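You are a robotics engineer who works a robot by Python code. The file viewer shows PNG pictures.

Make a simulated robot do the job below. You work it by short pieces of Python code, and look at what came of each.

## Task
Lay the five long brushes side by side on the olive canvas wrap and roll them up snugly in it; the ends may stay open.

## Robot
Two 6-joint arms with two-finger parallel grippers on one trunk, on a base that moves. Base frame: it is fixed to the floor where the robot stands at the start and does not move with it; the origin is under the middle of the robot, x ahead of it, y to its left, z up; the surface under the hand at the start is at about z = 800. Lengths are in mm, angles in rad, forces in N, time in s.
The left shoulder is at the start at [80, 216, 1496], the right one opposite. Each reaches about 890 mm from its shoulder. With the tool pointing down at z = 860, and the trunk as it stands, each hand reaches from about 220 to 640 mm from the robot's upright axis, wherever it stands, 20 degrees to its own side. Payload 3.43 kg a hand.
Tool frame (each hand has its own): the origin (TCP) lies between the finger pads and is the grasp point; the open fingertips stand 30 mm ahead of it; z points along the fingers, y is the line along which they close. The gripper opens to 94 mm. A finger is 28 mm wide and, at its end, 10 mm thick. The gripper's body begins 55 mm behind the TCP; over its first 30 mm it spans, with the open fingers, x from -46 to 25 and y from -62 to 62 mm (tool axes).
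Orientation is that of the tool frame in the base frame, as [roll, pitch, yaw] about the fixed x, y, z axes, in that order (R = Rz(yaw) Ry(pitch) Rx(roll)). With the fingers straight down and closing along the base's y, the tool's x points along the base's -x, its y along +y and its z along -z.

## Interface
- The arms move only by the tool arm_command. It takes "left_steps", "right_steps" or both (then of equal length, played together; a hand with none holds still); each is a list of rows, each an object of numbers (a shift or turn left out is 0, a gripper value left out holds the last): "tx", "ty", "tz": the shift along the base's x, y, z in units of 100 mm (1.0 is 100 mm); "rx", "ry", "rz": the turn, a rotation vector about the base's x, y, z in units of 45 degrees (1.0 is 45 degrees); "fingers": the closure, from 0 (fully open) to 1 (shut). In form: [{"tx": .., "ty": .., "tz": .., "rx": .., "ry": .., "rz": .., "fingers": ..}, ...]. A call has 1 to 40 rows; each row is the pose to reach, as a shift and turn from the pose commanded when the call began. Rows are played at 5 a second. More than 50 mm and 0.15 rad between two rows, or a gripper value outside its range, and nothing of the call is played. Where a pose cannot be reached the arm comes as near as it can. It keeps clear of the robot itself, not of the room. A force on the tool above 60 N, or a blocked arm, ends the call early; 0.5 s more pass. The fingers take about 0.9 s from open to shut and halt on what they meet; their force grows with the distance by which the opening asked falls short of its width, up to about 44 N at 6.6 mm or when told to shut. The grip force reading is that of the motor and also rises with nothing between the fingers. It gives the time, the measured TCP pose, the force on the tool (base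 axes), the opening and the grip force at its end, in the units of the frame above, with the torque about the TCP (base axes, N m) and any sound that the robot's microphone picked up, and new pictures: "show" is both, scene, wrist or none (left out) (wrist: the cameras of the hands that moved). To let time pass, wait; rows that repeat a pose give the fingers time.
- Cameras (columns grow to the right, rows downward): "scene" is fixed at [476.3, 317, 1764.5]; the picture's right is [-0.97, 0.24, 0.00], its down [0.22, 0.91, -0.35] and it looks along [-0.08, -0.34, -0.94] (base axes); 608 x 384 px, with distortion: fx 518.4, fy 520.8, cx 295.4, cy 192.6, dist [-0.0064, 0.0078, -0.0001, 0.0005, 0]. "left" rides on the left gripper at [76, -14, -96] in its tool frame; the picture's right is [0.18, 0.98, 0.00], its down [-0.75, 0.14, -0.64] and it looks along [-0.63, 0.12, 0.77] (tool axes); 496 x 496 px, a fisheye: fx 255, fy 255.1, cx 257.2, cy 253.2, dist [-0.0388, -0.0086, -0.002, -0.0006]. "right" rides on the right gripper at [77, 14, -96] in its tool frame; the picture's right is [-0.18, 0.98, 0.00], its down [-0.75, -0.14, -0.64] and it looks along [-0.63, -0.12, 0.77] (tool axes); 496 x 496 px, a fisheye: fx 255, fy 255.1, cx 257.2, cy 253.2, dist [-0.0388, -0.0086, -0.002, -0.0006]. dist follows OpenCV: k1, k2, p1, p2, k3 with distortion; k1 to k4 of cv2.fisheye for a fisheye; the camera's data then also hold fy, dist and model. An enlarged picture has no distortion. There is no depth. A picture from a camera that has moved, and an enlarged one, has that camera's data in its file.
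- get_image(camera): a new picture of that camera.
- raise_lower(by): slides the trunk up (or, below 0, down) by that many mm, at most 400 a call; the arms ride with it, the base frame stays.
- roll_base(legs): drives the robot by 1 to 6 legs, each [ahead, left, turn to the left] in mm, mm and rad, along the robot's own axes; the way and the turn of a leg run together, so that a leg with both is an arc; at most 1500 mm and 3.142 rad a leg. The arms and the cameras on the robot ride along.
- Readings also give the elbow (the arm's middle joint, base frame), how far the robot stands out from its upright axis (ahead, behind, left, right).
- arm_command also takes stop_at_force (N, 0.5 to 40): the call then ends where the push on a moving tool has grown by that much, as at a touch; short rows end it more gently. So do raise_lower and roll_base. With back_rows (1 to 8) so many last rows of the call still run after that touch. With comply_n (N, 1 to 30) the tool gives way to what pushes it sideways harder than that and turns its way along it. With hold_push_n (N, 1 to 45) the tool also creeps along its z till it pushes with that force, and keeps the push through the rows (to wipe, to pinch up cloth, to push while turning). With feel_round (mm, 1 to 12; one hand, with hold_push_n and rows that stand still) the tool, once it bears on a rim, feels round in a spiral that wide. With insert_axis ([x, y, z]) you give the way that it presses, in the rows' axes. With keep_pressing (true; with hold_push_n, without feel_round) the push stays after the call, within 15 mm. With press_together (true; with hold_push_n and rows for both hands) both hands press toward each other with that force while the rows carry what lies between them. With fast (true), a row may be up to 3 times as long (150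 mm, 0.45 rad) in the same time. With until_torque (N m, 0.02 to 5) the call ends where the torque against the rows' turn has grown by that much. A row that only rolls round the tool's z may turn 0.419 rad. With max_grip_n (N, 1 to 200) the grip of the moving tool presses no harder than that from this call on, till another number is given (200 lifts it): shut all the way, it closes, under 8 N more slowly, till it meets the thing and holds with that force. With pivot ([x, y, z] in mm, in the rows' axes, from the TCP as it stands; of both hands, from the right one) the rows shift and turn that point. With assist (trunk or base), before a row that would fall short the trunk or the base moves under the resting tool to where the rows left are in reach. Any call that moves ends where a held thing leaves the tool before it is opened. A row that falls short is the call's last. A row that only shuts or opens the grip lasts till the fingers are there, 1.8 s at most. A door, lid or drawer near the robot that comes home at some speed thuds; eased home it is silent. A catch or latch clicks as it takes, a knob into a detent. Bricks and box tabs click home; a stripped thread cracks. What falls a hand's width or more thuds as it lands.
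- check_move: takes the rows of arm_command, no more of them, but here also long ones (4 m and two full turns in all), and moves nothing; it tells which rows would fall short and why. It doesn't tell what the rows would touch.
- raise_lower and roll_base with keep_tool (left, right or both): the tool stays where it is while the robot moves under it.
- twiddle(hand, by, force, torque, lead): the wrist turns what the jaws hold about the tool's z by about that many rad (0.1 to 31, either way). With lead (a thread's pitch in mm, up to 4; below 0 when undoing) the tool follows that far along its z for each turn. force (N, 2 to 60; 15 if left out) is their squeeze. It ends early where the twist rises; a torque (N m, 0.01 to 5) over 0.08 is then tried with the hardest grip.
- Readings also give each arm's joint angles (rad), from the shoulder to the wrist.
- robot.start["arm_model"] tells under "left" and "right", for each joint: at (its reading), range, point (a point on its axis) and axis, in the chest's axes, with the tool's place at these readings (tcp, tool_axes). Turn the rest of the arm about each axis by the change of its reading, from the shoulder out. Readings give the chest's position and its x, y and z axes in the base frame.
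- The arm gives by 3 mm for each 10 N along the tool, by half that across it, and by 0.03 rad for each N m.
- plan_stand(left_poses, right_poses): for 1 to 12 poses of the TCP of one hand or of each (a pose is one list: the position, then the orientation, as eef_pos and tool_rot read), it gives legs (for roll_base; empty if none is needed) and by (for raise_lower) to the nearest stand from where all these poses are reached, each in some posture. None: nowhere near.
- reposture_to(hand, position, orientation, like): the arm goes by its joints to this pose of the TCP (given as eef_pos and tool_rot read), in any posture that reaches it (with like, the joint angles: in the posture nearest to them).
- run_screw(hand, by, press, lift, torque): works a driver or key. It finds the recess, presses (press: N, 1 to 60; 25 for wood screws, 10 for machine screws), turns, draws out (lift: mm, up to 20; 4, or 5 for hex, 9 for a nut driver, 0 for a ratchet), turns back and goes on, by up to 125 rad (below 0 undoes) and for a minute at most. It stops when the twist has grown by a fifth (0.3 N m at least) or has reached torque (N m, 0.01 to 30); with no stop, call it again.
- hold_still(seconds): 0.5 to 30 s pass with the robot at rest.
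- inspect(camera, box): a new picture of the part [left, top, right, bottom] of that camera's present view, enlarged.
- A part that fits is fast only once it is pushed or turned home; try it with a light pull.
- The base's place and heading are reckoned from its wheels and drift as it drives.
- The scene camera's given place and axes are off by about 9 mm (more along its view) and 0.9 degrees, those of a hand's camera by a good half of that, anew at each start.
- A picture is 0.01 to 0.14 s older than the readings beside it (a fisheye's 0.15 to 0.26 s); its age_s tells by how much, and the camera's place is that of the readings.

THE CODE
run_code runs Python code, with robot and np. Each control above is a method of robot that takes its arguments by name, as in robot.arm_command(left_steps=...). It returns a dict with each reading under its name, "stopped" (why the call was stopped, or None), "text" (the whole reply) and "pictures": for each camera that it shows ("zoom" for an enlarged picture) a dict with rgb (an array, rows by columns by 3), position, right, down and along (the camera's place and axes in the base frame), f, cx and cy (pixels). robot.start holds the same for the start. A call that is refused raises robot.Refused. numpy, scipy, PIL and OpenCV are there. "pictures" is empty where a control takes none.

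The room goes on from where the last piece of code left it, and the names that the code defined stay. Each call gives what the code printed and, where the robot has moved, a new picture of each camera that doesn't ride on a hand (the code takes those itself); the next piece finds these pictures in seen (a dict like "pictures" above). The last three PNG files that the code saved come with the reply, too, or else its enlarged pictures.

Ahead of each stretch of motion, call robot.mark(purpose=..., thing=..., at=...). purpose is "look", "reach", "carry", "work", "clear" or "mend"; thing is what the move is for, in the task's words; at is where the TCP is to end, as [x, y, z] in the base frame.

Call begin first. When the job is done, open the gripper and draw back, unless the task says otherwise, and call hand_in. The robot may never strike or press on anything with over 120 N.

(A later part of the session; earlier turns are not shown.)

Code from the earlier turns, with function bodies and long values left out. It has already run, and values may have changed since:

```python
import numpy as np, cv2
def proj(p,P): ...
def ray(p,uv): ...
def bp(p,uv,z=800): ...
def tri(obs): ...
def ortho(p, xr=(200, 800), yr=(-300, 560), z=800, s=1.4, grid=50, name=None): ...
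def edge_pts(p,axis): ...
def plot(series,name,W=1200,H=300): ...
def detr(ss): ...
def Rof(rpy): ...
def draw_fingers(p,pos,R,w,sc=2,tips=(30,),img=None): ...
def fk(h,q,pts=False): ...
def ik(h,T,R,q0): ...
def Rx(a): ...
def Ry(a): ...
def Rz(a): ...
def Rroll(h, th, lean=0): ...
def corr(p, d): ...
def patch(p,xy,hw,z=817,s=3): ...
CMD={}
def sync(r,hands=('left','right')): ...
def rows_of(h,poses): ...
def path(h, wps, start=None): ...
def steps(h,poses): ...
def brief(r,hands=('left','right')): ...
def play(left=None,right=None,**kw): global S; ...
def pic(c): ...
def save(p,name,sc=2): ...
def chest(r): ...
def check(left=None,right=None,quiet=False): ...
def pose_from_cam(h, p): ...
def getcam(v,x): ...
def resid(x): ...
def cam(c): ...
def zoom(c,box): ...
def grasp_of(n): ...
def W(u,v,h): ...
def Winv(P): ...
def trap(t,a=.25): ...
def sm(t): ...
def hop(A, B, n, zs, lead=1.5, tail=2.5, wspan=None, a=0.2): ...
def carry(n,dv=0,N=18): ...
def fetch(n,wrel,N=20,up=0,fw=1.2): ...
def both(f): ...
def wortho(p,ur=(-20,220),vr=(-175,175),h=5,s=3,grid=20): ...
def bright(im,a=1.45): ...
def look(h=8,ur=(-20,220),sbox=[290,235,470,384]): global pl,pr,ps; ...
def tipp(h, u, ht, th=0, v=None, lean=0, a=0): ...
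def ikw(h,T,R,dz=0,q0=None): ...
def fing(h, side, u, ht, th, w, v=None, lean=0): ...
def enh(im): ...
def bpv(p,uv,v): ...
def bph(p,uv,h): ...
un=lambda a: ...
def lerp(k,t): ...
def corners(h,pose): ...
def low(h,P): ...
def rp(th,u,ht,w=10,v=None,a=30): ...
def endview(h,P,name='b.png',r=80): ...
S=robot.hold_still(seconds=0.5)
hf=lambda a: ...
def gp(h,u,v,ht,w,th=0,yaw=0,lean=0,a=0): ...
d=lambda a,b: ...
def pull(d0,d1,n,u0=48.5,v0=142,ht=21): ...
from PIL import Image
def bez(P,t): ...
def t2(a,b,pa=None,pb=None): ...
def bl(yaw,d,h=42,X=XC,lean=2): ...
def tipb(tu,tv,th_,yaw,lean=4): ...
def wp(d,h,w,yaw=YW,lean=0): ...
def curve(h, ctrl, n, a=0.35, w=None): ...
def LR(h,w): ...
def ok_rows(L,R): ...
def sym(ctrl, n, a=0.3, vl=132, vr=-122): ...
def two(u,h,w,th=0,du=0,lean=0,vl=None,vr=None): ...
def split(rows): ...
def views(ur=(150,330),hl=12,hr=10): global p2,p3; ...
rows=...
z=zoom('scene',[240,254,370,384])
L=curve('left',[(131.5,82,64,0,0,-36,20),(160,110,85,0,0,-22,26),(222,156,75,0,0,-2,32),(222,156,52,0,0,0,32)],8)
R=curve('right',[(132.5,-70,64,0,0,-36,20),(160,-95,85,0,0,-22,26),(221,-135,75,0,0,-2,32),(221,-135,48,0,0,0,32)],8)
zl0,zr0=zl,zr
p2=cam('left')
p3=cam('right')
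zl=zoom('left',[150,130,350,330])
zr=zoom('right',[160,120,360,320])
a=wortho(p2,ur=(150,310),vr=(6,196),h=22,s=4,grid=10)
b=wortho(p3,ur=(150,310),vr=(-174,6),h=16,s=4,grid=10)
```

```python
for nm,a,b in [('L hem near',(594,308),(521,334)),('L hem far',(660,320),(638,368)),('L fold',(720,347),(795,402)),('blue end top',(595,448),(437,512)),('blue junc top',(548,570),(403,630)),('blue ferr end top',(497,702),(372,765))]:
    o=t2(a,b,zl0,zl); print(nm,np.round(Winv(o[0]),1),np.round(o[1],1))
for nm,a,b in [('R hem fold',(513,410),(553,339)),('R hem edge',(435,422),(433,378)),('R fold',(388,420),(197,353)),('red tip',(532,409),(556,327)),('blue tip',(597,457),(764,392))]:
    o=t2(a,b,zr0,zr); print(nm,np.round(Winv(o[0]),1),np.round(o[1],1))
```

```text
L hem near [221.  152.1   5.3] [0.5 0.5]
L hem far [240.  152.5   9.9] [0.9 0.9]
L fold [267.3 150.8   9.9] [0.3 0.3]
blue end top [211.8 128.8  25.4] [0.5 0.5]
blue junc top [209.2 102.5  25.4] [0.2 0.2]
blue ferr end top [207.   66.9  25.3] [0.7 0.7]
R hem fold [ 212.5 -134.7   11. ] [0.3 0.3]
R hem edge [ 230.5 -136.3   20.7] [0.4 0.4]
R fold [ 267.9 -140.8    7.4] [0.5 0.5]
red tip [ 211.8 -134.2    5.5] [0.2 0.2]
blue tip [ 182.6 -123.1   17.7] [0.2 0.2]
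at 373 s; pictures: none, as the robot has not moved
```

```python
Ls=[gp('left',u,157,h,30) for u,h in [(226,40),(230,24),(231,11),(231,5),(231,4.3)]]
Rs=[gp('right',u,-136,h,28) for u,h in [(222,40),(223.5,28),(224,17),(224,12),(224,11.3)]]
if check(left=Ls,right=Rs):
    r=play(left=Ls,right=Rs)
    if max(S['left_wrist_force'][2],S['right_wrist_force'][2])<4:
        Ls=[gp('left',231,157,4.3,0)]*3+[gp('left',u,157,h,0) for u,h in [(231,10),(232,20),(234,27),(234,27)]]
        Rs=[gp('right',224,-136,11.3,0)]*3+[gp('right',u,-136,h,0) for u,h in [(225,15),(228,23),(232,29),(232,29)]]
        r=play(left=Ls,right=Rs)
p2=cam('left'); p3=cam('right')
Image.fromarray(bright(p2['rgb'],1.3)).resize((992,992),Image.LANCZOS).save('b.png')
Image.fromarray(bright(p3['rgb'],1.3)).resize((992,992),Image.LANCZOS).save('c.png')
z=zoom('scene',[220,254,350,384])
Image.fromarray(wortho(z,ur=(150,330),vr=(-164,76),h=15,s=5,grid=10)).save('a.png')
```

```text
check 5 [(16.5, 0.0), (12.1, 0.0)] every row is in reach
t 374.6 stopped: None chest z 1468.9
  left [471.1, 419.6, 833.7] err [ 0.5 -0.3 -1.6] [-0.005  0.    -0.004] w 30.1 gf 0.1 F [-0.1, 0.1, 0.3] q [-0.14, 0.33, 0.0, 1.04, 0.0, -1.37, -1.44]
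  right [486.3, 128.7, 840.5] err [ 0.7  1.5 -1.8] [0.007 0.003 0.005] w 28.0 gf 0.1 F [0.1, 0.2, 0.9] q [-0.16, 0.31, 0.0, 1.1, 0.01, -1.41, -1.41]
  | left joints allow a turn about the tool's z of: [1.571, -4.363]
  | right joints allow a turn about the tool's z of: [4.363, -1.571]
t 376.7 stopped: None chest z 1468.9
  left [473.7, 419.9, 857.9] err [ 0.1 -0.2 -0.1] [-0.005  0.    -0.004] w 1.7 gf 44.0 F [-0.1, 0.8, 0.5] q [-0.14, 0.32, 0.0, 1.14, 0.0, -1.46, -1.44]
  right [494.3, 128.3, 859.7] err [ 0.8  0.5 -0.3] [0.007 0.003 0.005] w 1.9 gf 44.1 F [0.6, -0.3, 0.9] q [-0.16, 0.32, 0.0, 1.14, 0.01, -1.46, -1.42]
  | left joints allow a turn about the tool's z of: [1.571, -4.363]
  | right joints allow a turn about the tool's z of: [4.363, -1.571]
at 377 s; pictures: scene, b.png, c.png, a.png
```

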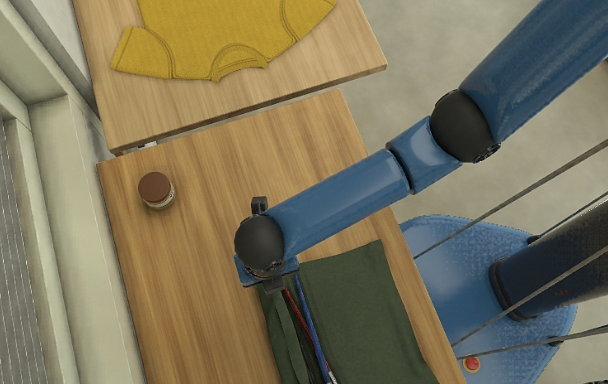

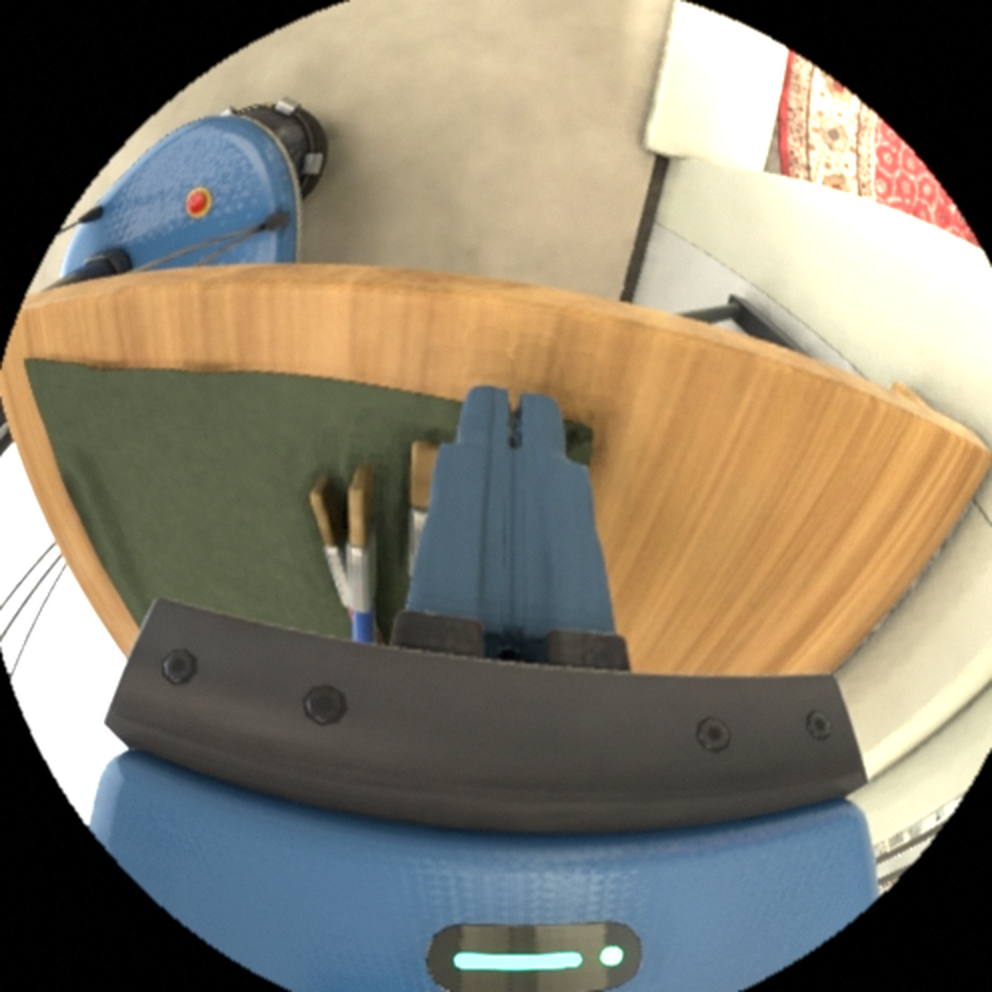

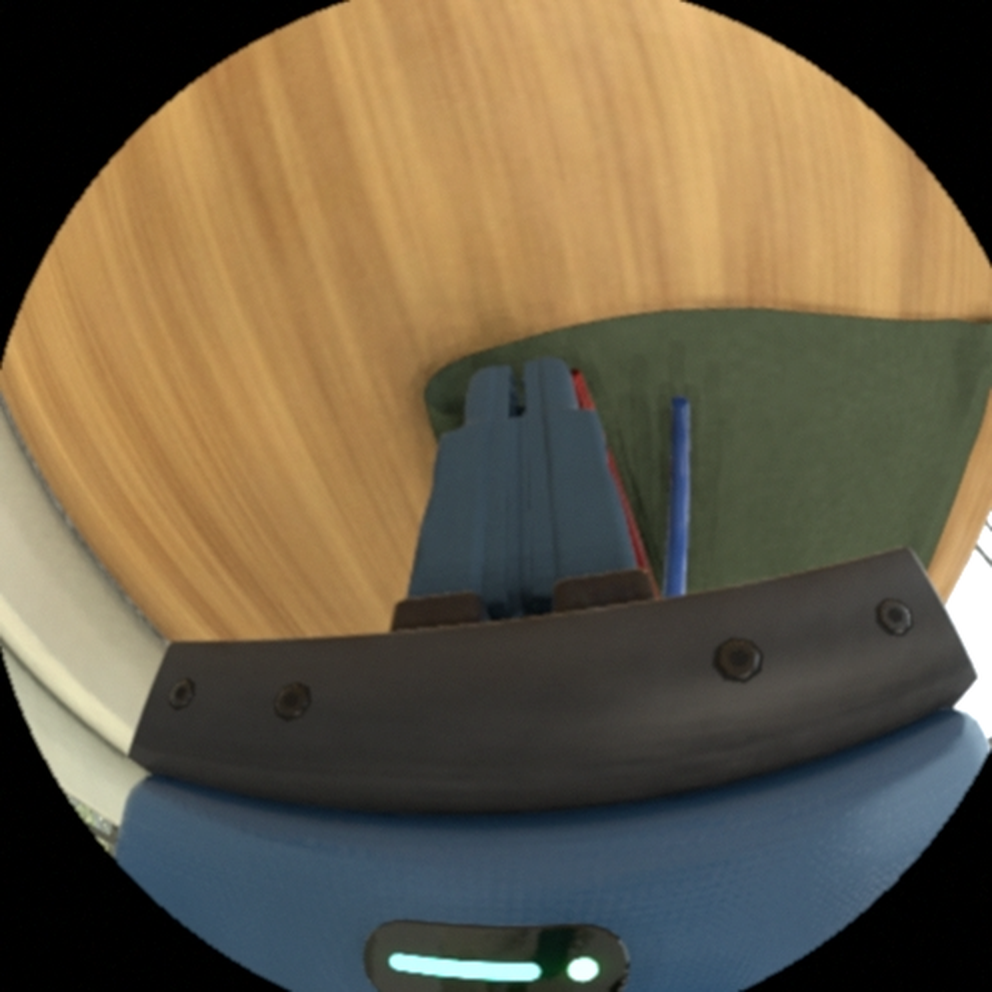

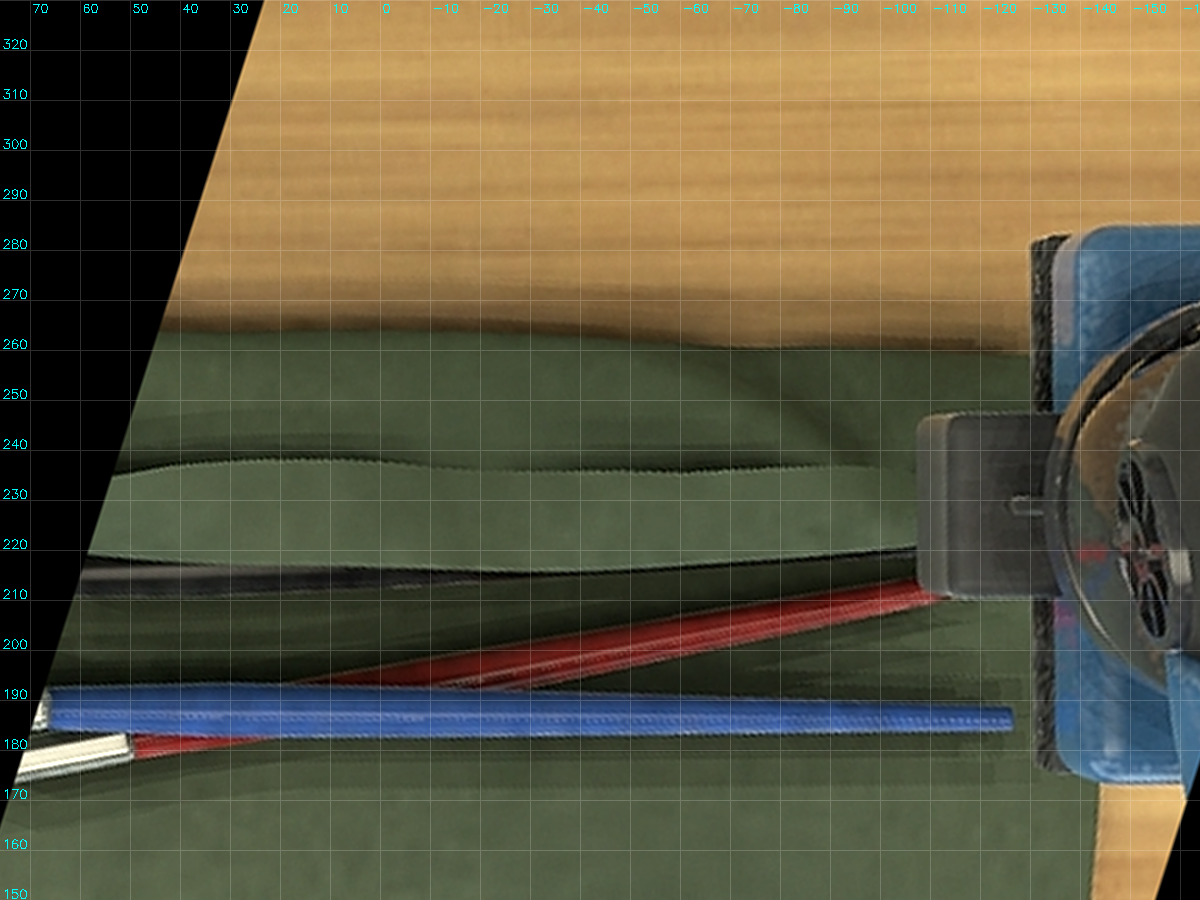

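```python
pts=[(240,39,-2),(251,48,-5),(265,52,-8),(281,50,-12),(296,42,-16),(309,31,-20),(319,20,-22),(325,12,-22),(327,9.5,-22),(327,9.5,-22)]
Ls=[gp('left',u,157,h,0,th=t) for u,h,t in pts]; Rs=[gp('right',u,-136,h,0,th=t) for u,h,t in pts]
if check(left=Ls,right=Rs):
    r=play(left=Ls,right=Rs)
p2=cam('left'); p3=cam('right')
Image.fromarray(bright(p2['rgb'],1.3)).resize((992,992),Image.LANCZOS).save('b.png')
Image.fromarray(bright(p3['rgb'],1.3)).resize((992,992),Image.LANCZOS).save('c.png')
z=zoom('scene',[200,244,350,384])
Image.fromarray(wortho(z,ur=(150,370),vr=(-164,76),h=6,s=4,grid=10)).save('a.png')
```

```text
check 10 [(16.0, 0.07), (16.0, 0.07)] every row is in reach
t 379.3 stopped: None chest z 1468.9
  left [555.0, 425.3, 837.7] err [-0.1 -0.9 -0.6] [ 0.001  0.004 -0.007] w 1.7 gf 44.2 F [-0.2, 0.2, -0.4] q [-0.14, 0.38, 0.0, 0.93, -0.06, -0.93, -1.41]
  right [577.8, 134.9, 837.8] err [ 0.7  0.8 -0.5] [0.002 0.003 0.002] w 1.9 gf 44.3 F [-0.2, -0.1, 0.0] q [-0.16, 0.38, 0.0, 0.92, -0.07, -0.93, -1.38]
  | left joints allow a turn about the tool's z of: [1.571, -4.363]
  | right joints allow a turn about the tool's z of: [4.363, -1.571]
at 380 s; pictures: scene, b.png, c.png, a.png
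```

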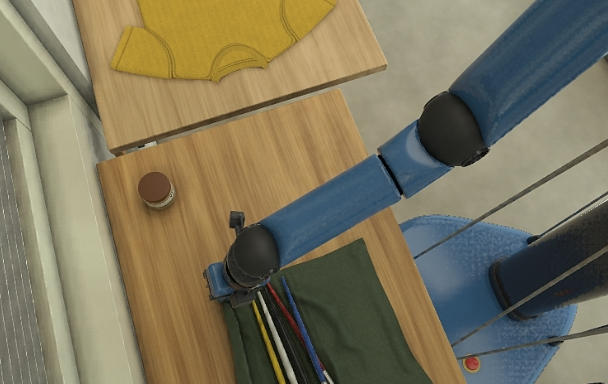

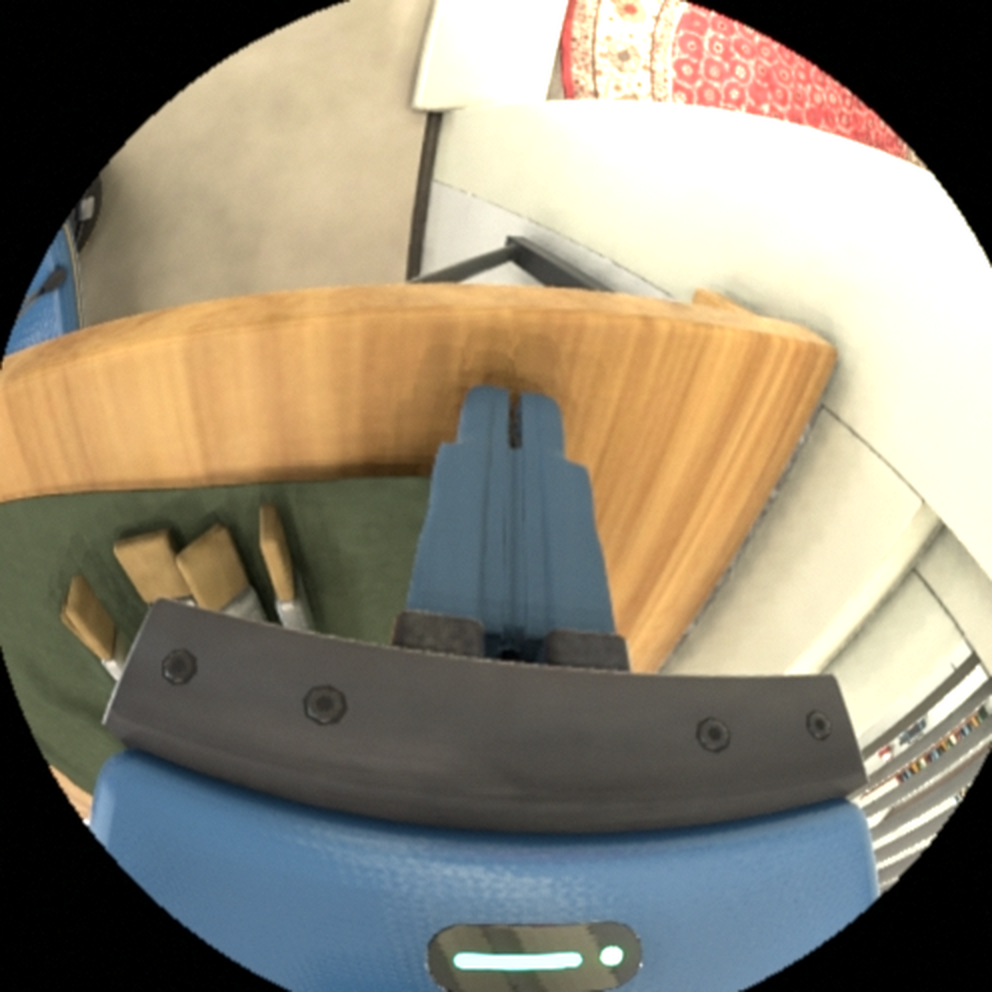

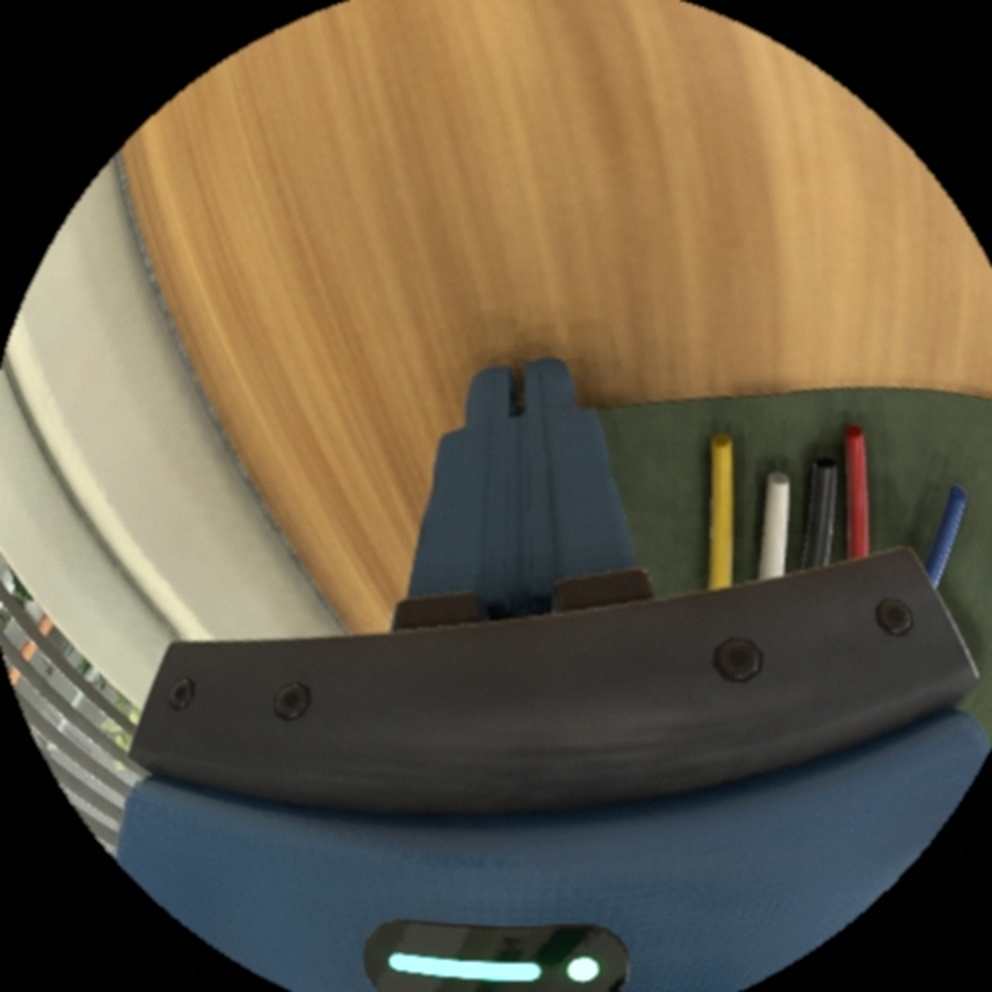

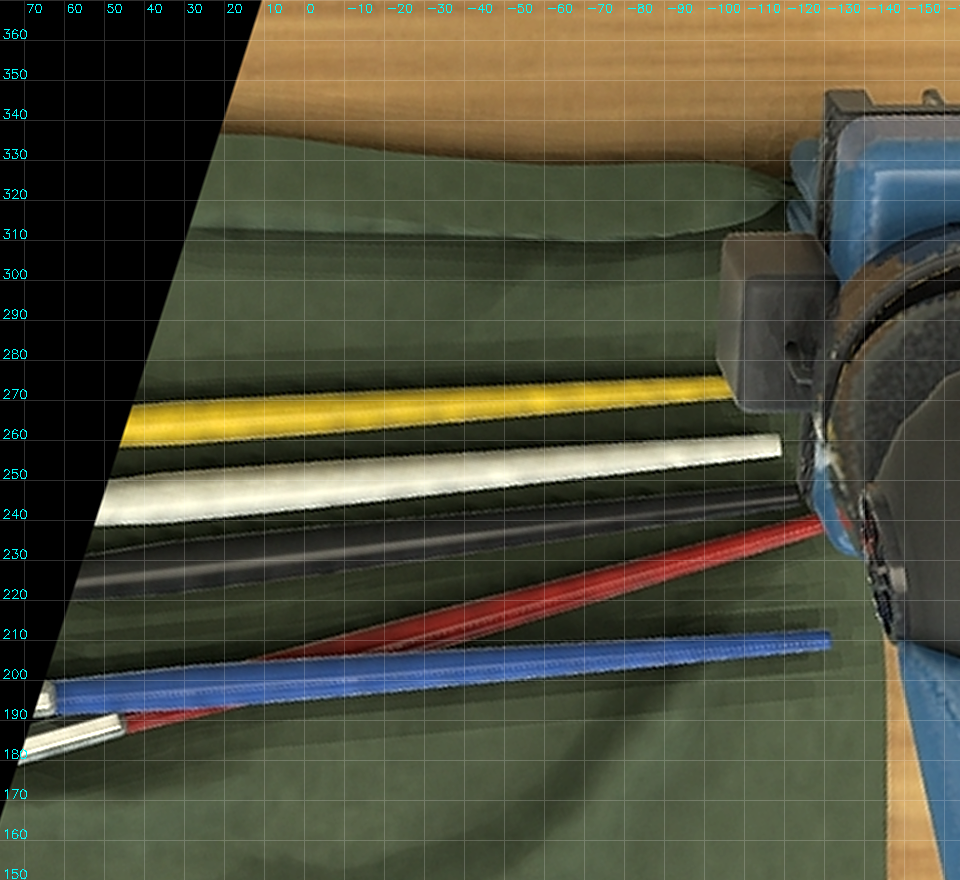

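```python
z=zoom('scene',[200,204,490,384])
Image.fromarray(wortho(z,ur=(-40,370),vr=(-175,175),h=4,s=2.6 if False else 3,grid=20)).save('a.png')
Image.fromarray(wortho(p2,ur=(150,370),vr=(60,200),h=6,s=4,grid=10)).save('b.png')
```

```text
at 380 s; pictures: a.png, b.png
```

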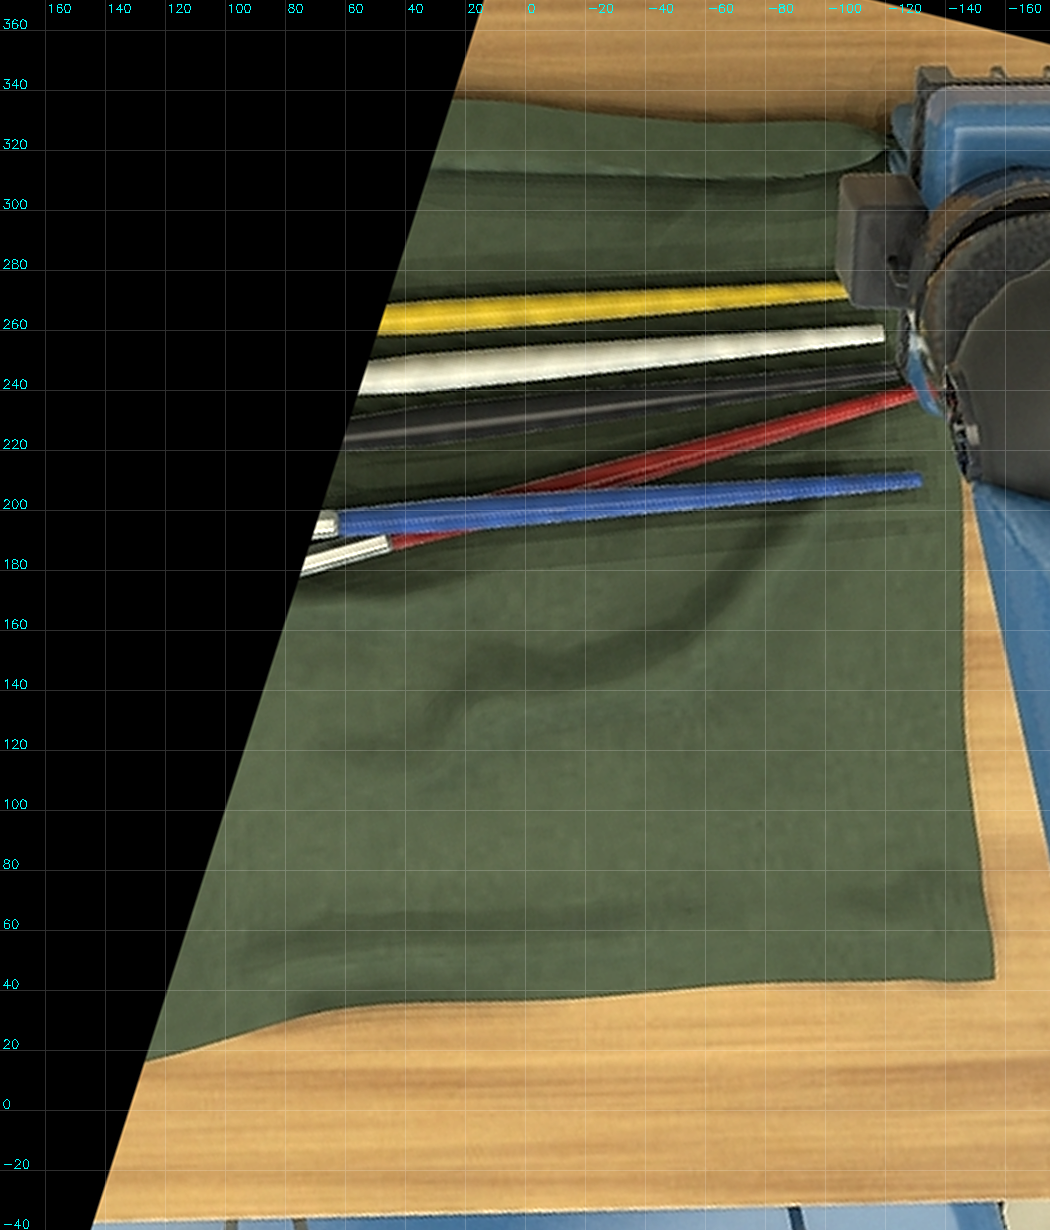

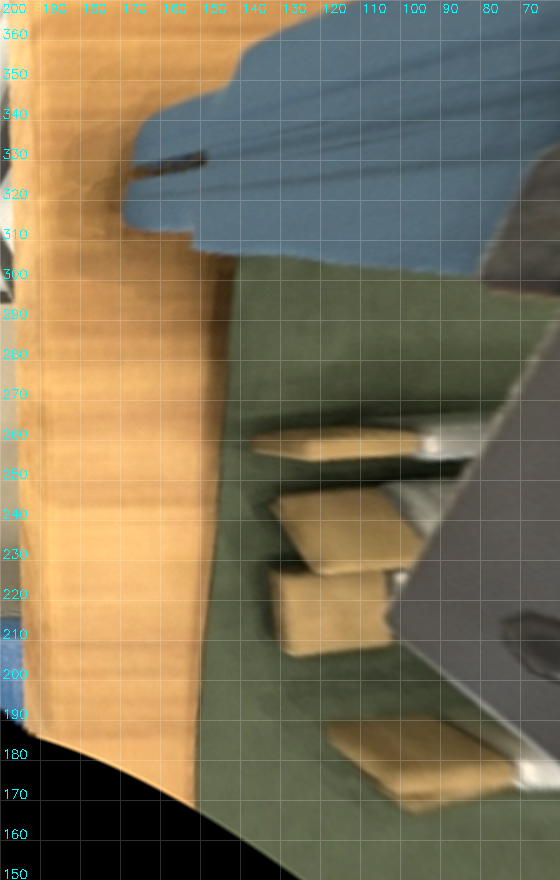

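```python
Ls=[gp('left',327,157,11,18,th=-22)]*2; Rs=[gp('right',327,-136,11,18,th=-22)]*2
Ls+=curve('left',[(327,157,11,0,0,-22,18),(318,160,50,0,0,-20,30),(260,70,80,4,0,-3,60),(245,32,45,5,0,0,60)],9)
Rs+=curve('right',[(327,-136,11,0,0,-22,18),(318,-140,50,0,0,-20,24),(250,-150,80,6,0,-5,26),(215,-150,80,12,0,0,26)],9)
Ls.append(Ls[-1]);Rs.append(Rs[-1])
if check(left=Ls,right=Rs):
    robot.mark(purpose='mend',thing='five long brushes',at=[float(x) for x in Ls[-1][0]])
    r=play(left=Ls,right=Rs)
p2=cam('left'); p3=cam('right')
Image.fromarray(bright(p2['rgb'],1.3)).resize((992,992),Image.LANCZOS).save('b.png')
a=wortho(p2,ur=(150,370),vr=(-10,176),h=9,s=4,grid=10); b=wortho(p3,ur=(150,370),vr=(-164,-10),h=7,s=4,grid=10)
Image.fromarray(np.hstack([a,b])).save('a.png')
print(Winv(p2['position']),Winv(p3['position']))
```

```text
check 12 [(28.0, 0.076), (21.2, 0.079)] every row is in reach
t 382.7 stopped: None chest z 1468.9
  left [493.9, 296.5, 874.7] err [-0.   0.2 -1.3] [-0.004 -0.005 -0.007] w 59.5 gf 0.0 F [-0.4, -0.3, -0.8] q [-0.38, 0.45, 0.0, 0.98, 0.0, -1.43, -1.11]
  right [478.2, 114.6, 910.7] err [ 0.6  2.1 -0.3] [ 0.001 -0.001  0.001] w 25.5 gf 0.1 F [1.2, -0.3, 0.3] q [-0.14, 0.24, 0.0, 1.42, 0.0, -1.65, -1.64]
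  | left joints allow a turn about the tool's z of: [1.92, -4.014]
  | right joints allow a turn about the tool's z of: [4.538, -1.222]
[224.23893512 104.74760051 161.30067596] [ 219.74995472 -213.83395347  196.05807039]
at 383 s; pictures: scene, b.png, a.png
```

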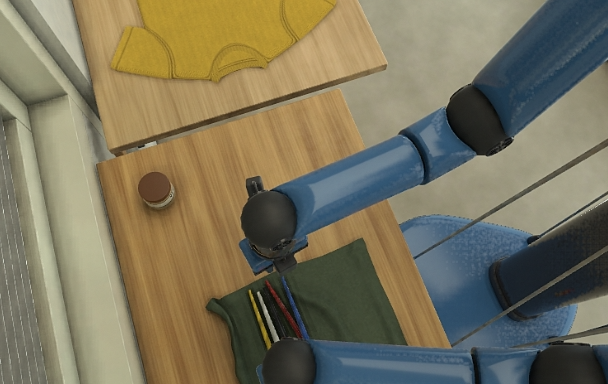

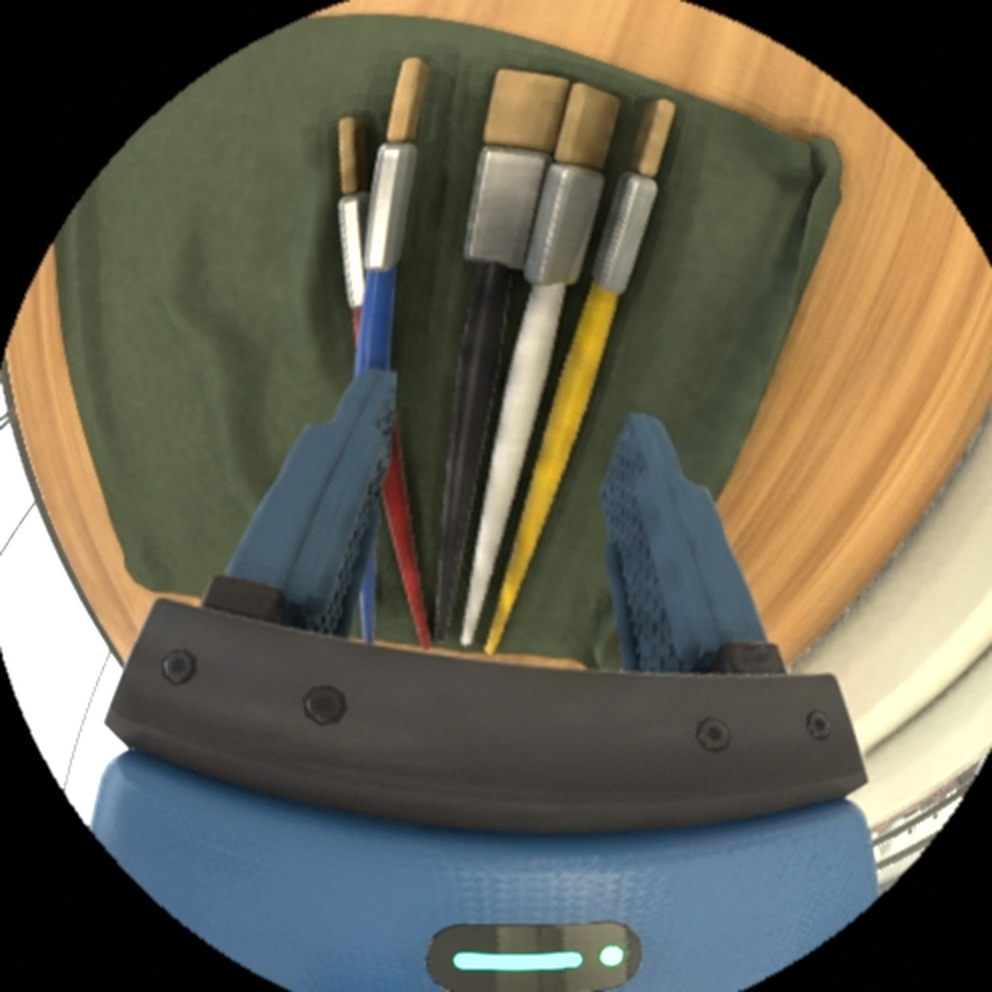

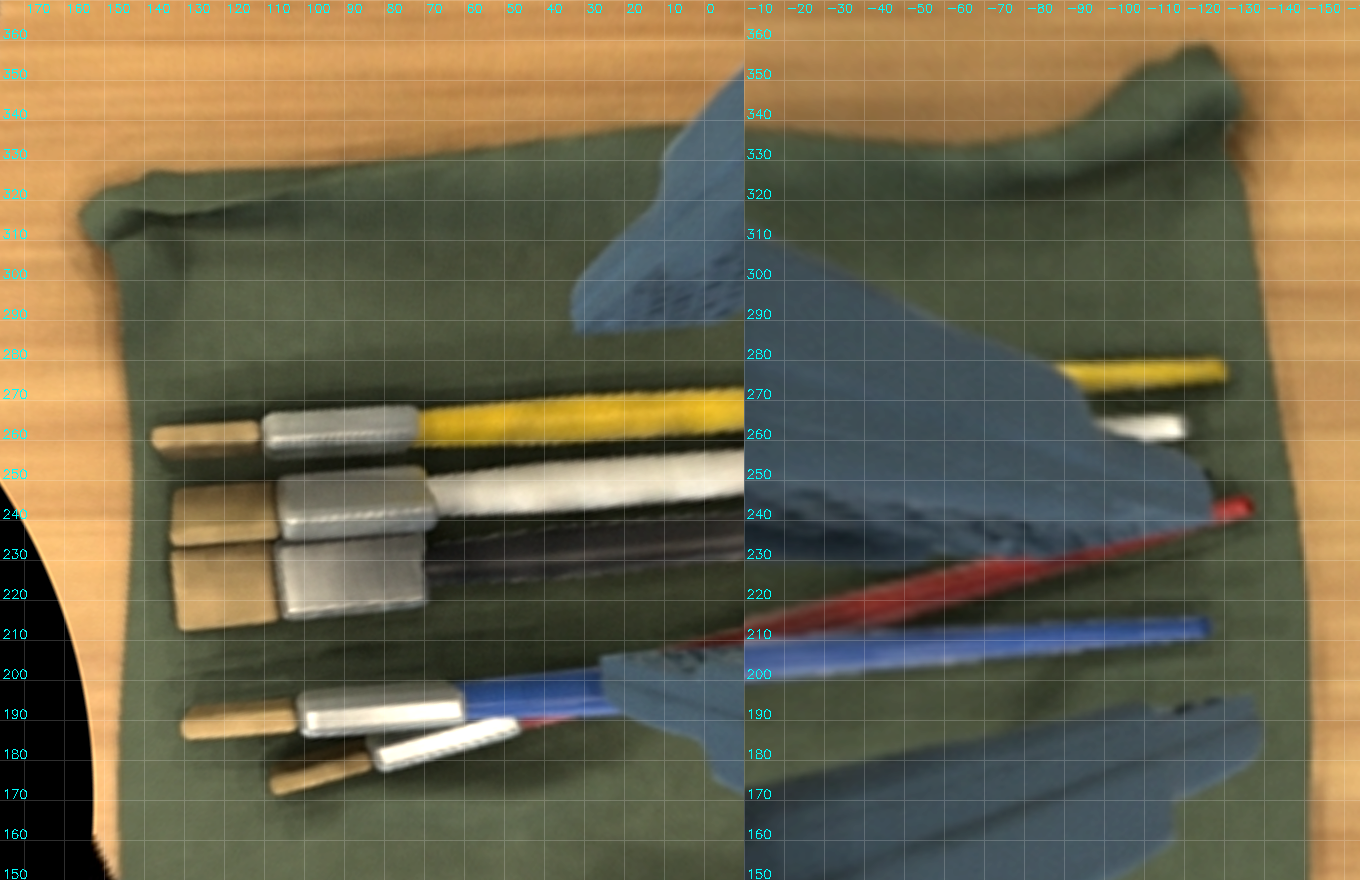

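```python
L=[gp('left',u,30,h,w,yaw=4.6) for u,h,w in [(247,36,56),(248.5,22,54),(249,10,54),(249,6,54),(249,6,47),(249,6,42),(249,6,38.5),(249,6,38.5)]]
if check(left=L):
    r=play(left=L)
p2=cam('left')
Image.fromarray(bright(p2['rgb'],1.3)).resize((992,992),Image.LANCZOS).save('b.png')
Image.fromarray(wortho(p2,ur=(160,300),vr=(-10,176),h=10,s=6,grid=10)).save('a.png')
p3=cam('right')
Image.fromarray(wortho(p3,ur=(160,300),vr=(-164,20),h=7,s=6,grid=10)).save('c.png')
```

```text
check 8 [(14.1, 0.007)] every row is in reach
t 384.9 stopped: None chest z 1468.9
  left [499.0, 293.7, 834.6] err [ 1.  -0.9 -2.4] [-0.005 -0.001  0.001] w 38.7 gf 0.0 F [-0.9, -0.5, 0.8] q [-0.39, 0.53, 0.0, 0.72, 0.0, -1.25, -1.11]
  | left joints allow a turn about the tool's z of: [1.745, -4.014]
at 385 s; pictures: scene, b.png, a.png, c.png
```

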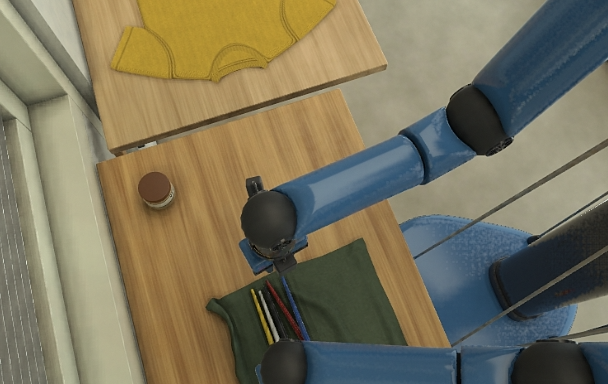

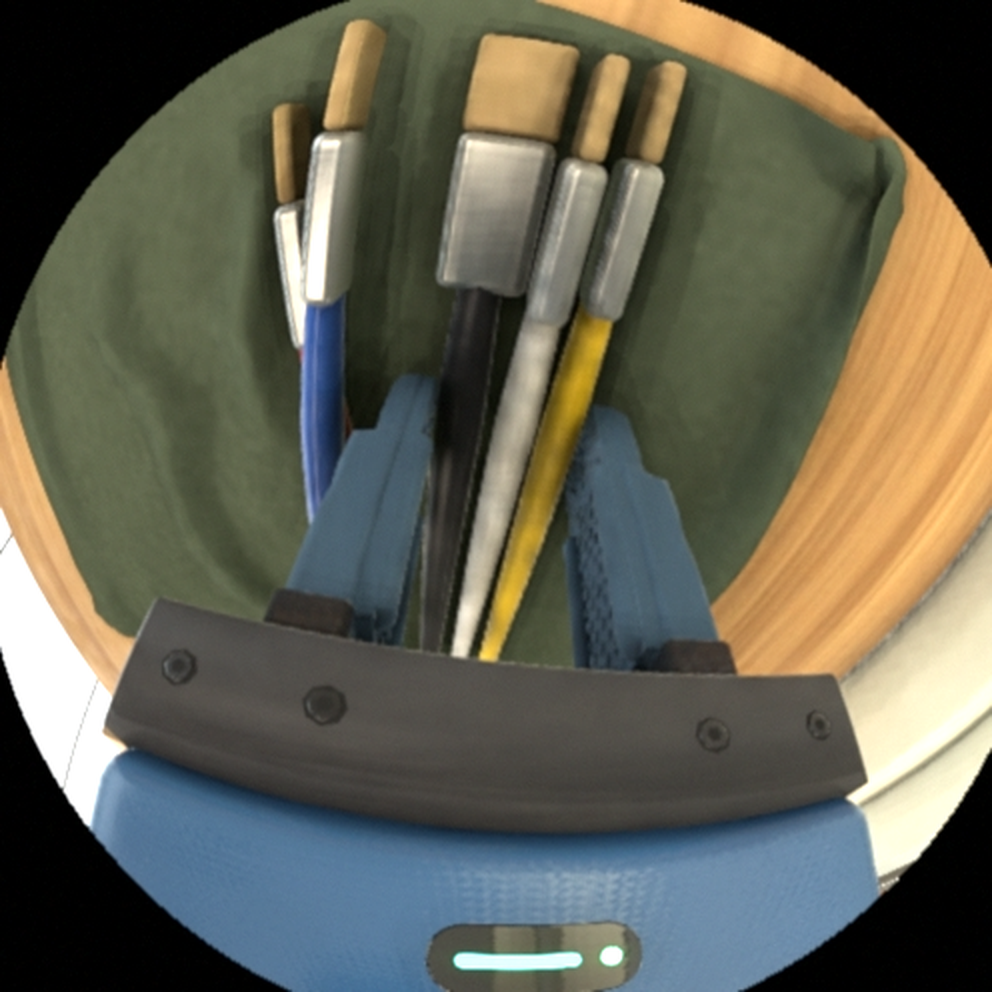

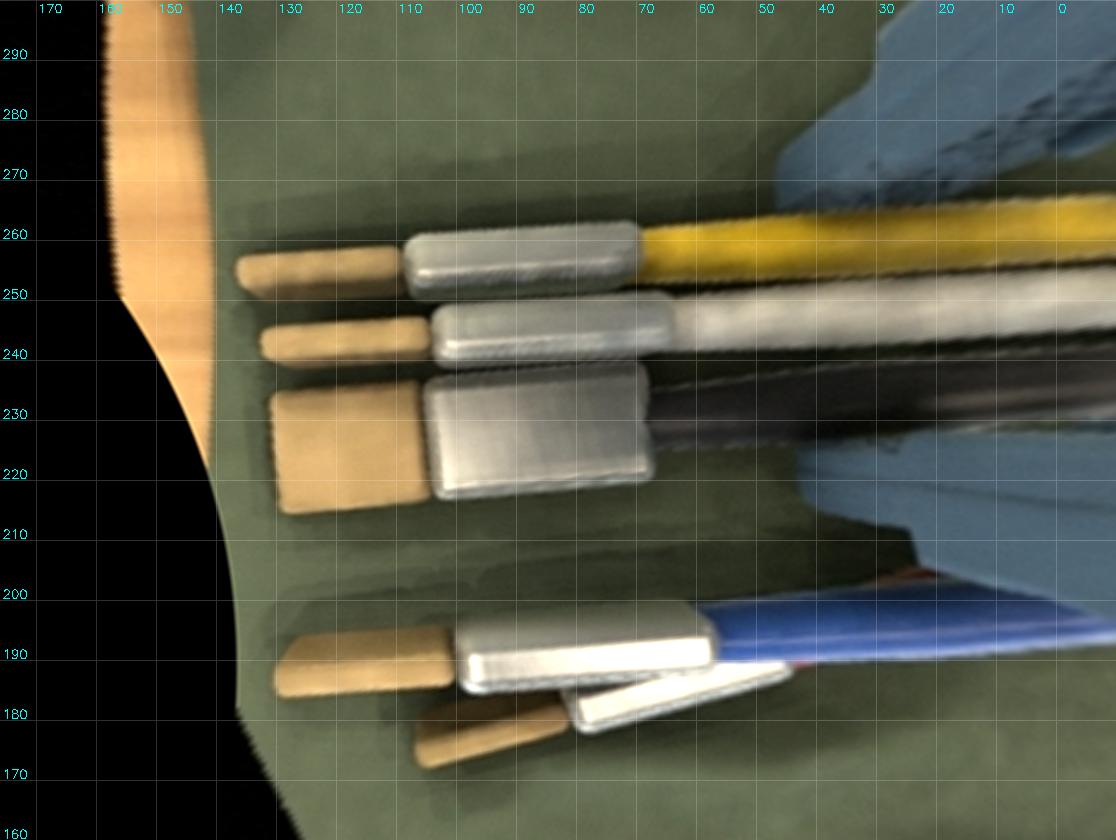

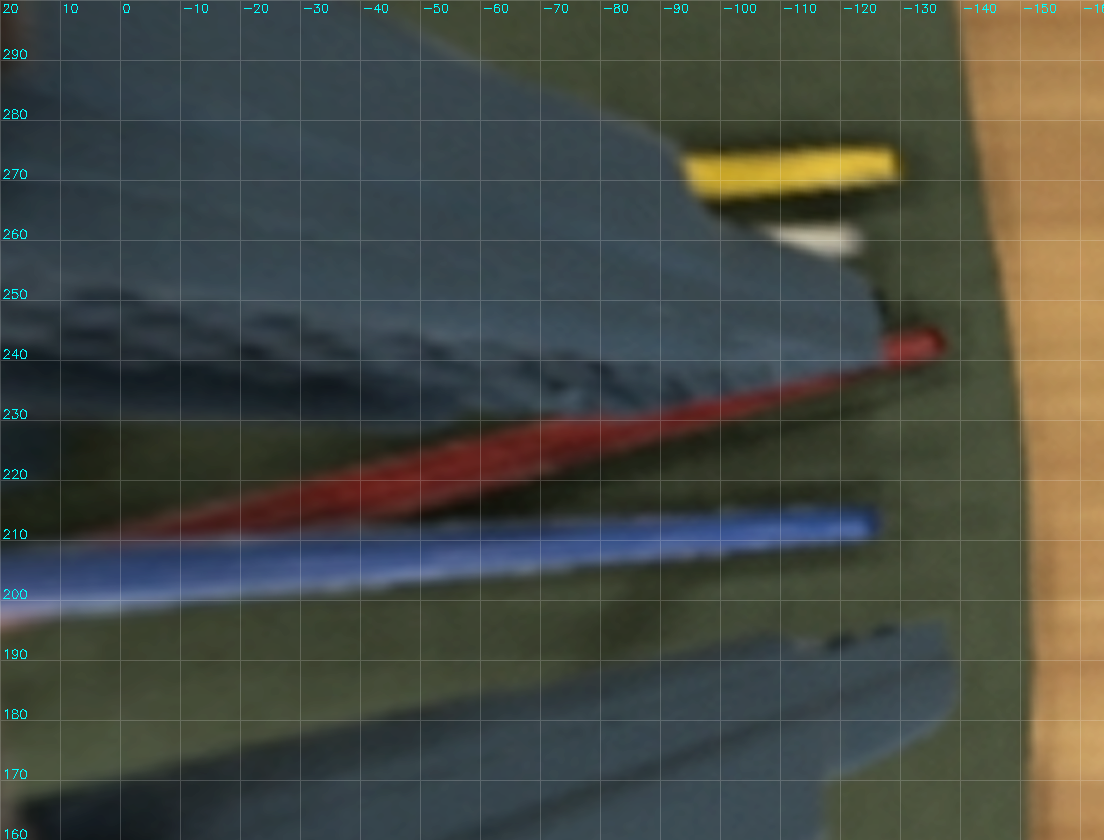

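```python
print({h:(np.round(CMD[h][0],1),CMD[h][2]) for h in CMD})
zl,zr=views(ur=(150,330))
```

```text
{'left': (array([498. , 294.6, 837. ]), 38.5), 'right': (array([477.6, 112.5, 911. ]), np.float64(26.0))}
at 385 s; pictures: b.png, c.png, a.png
```

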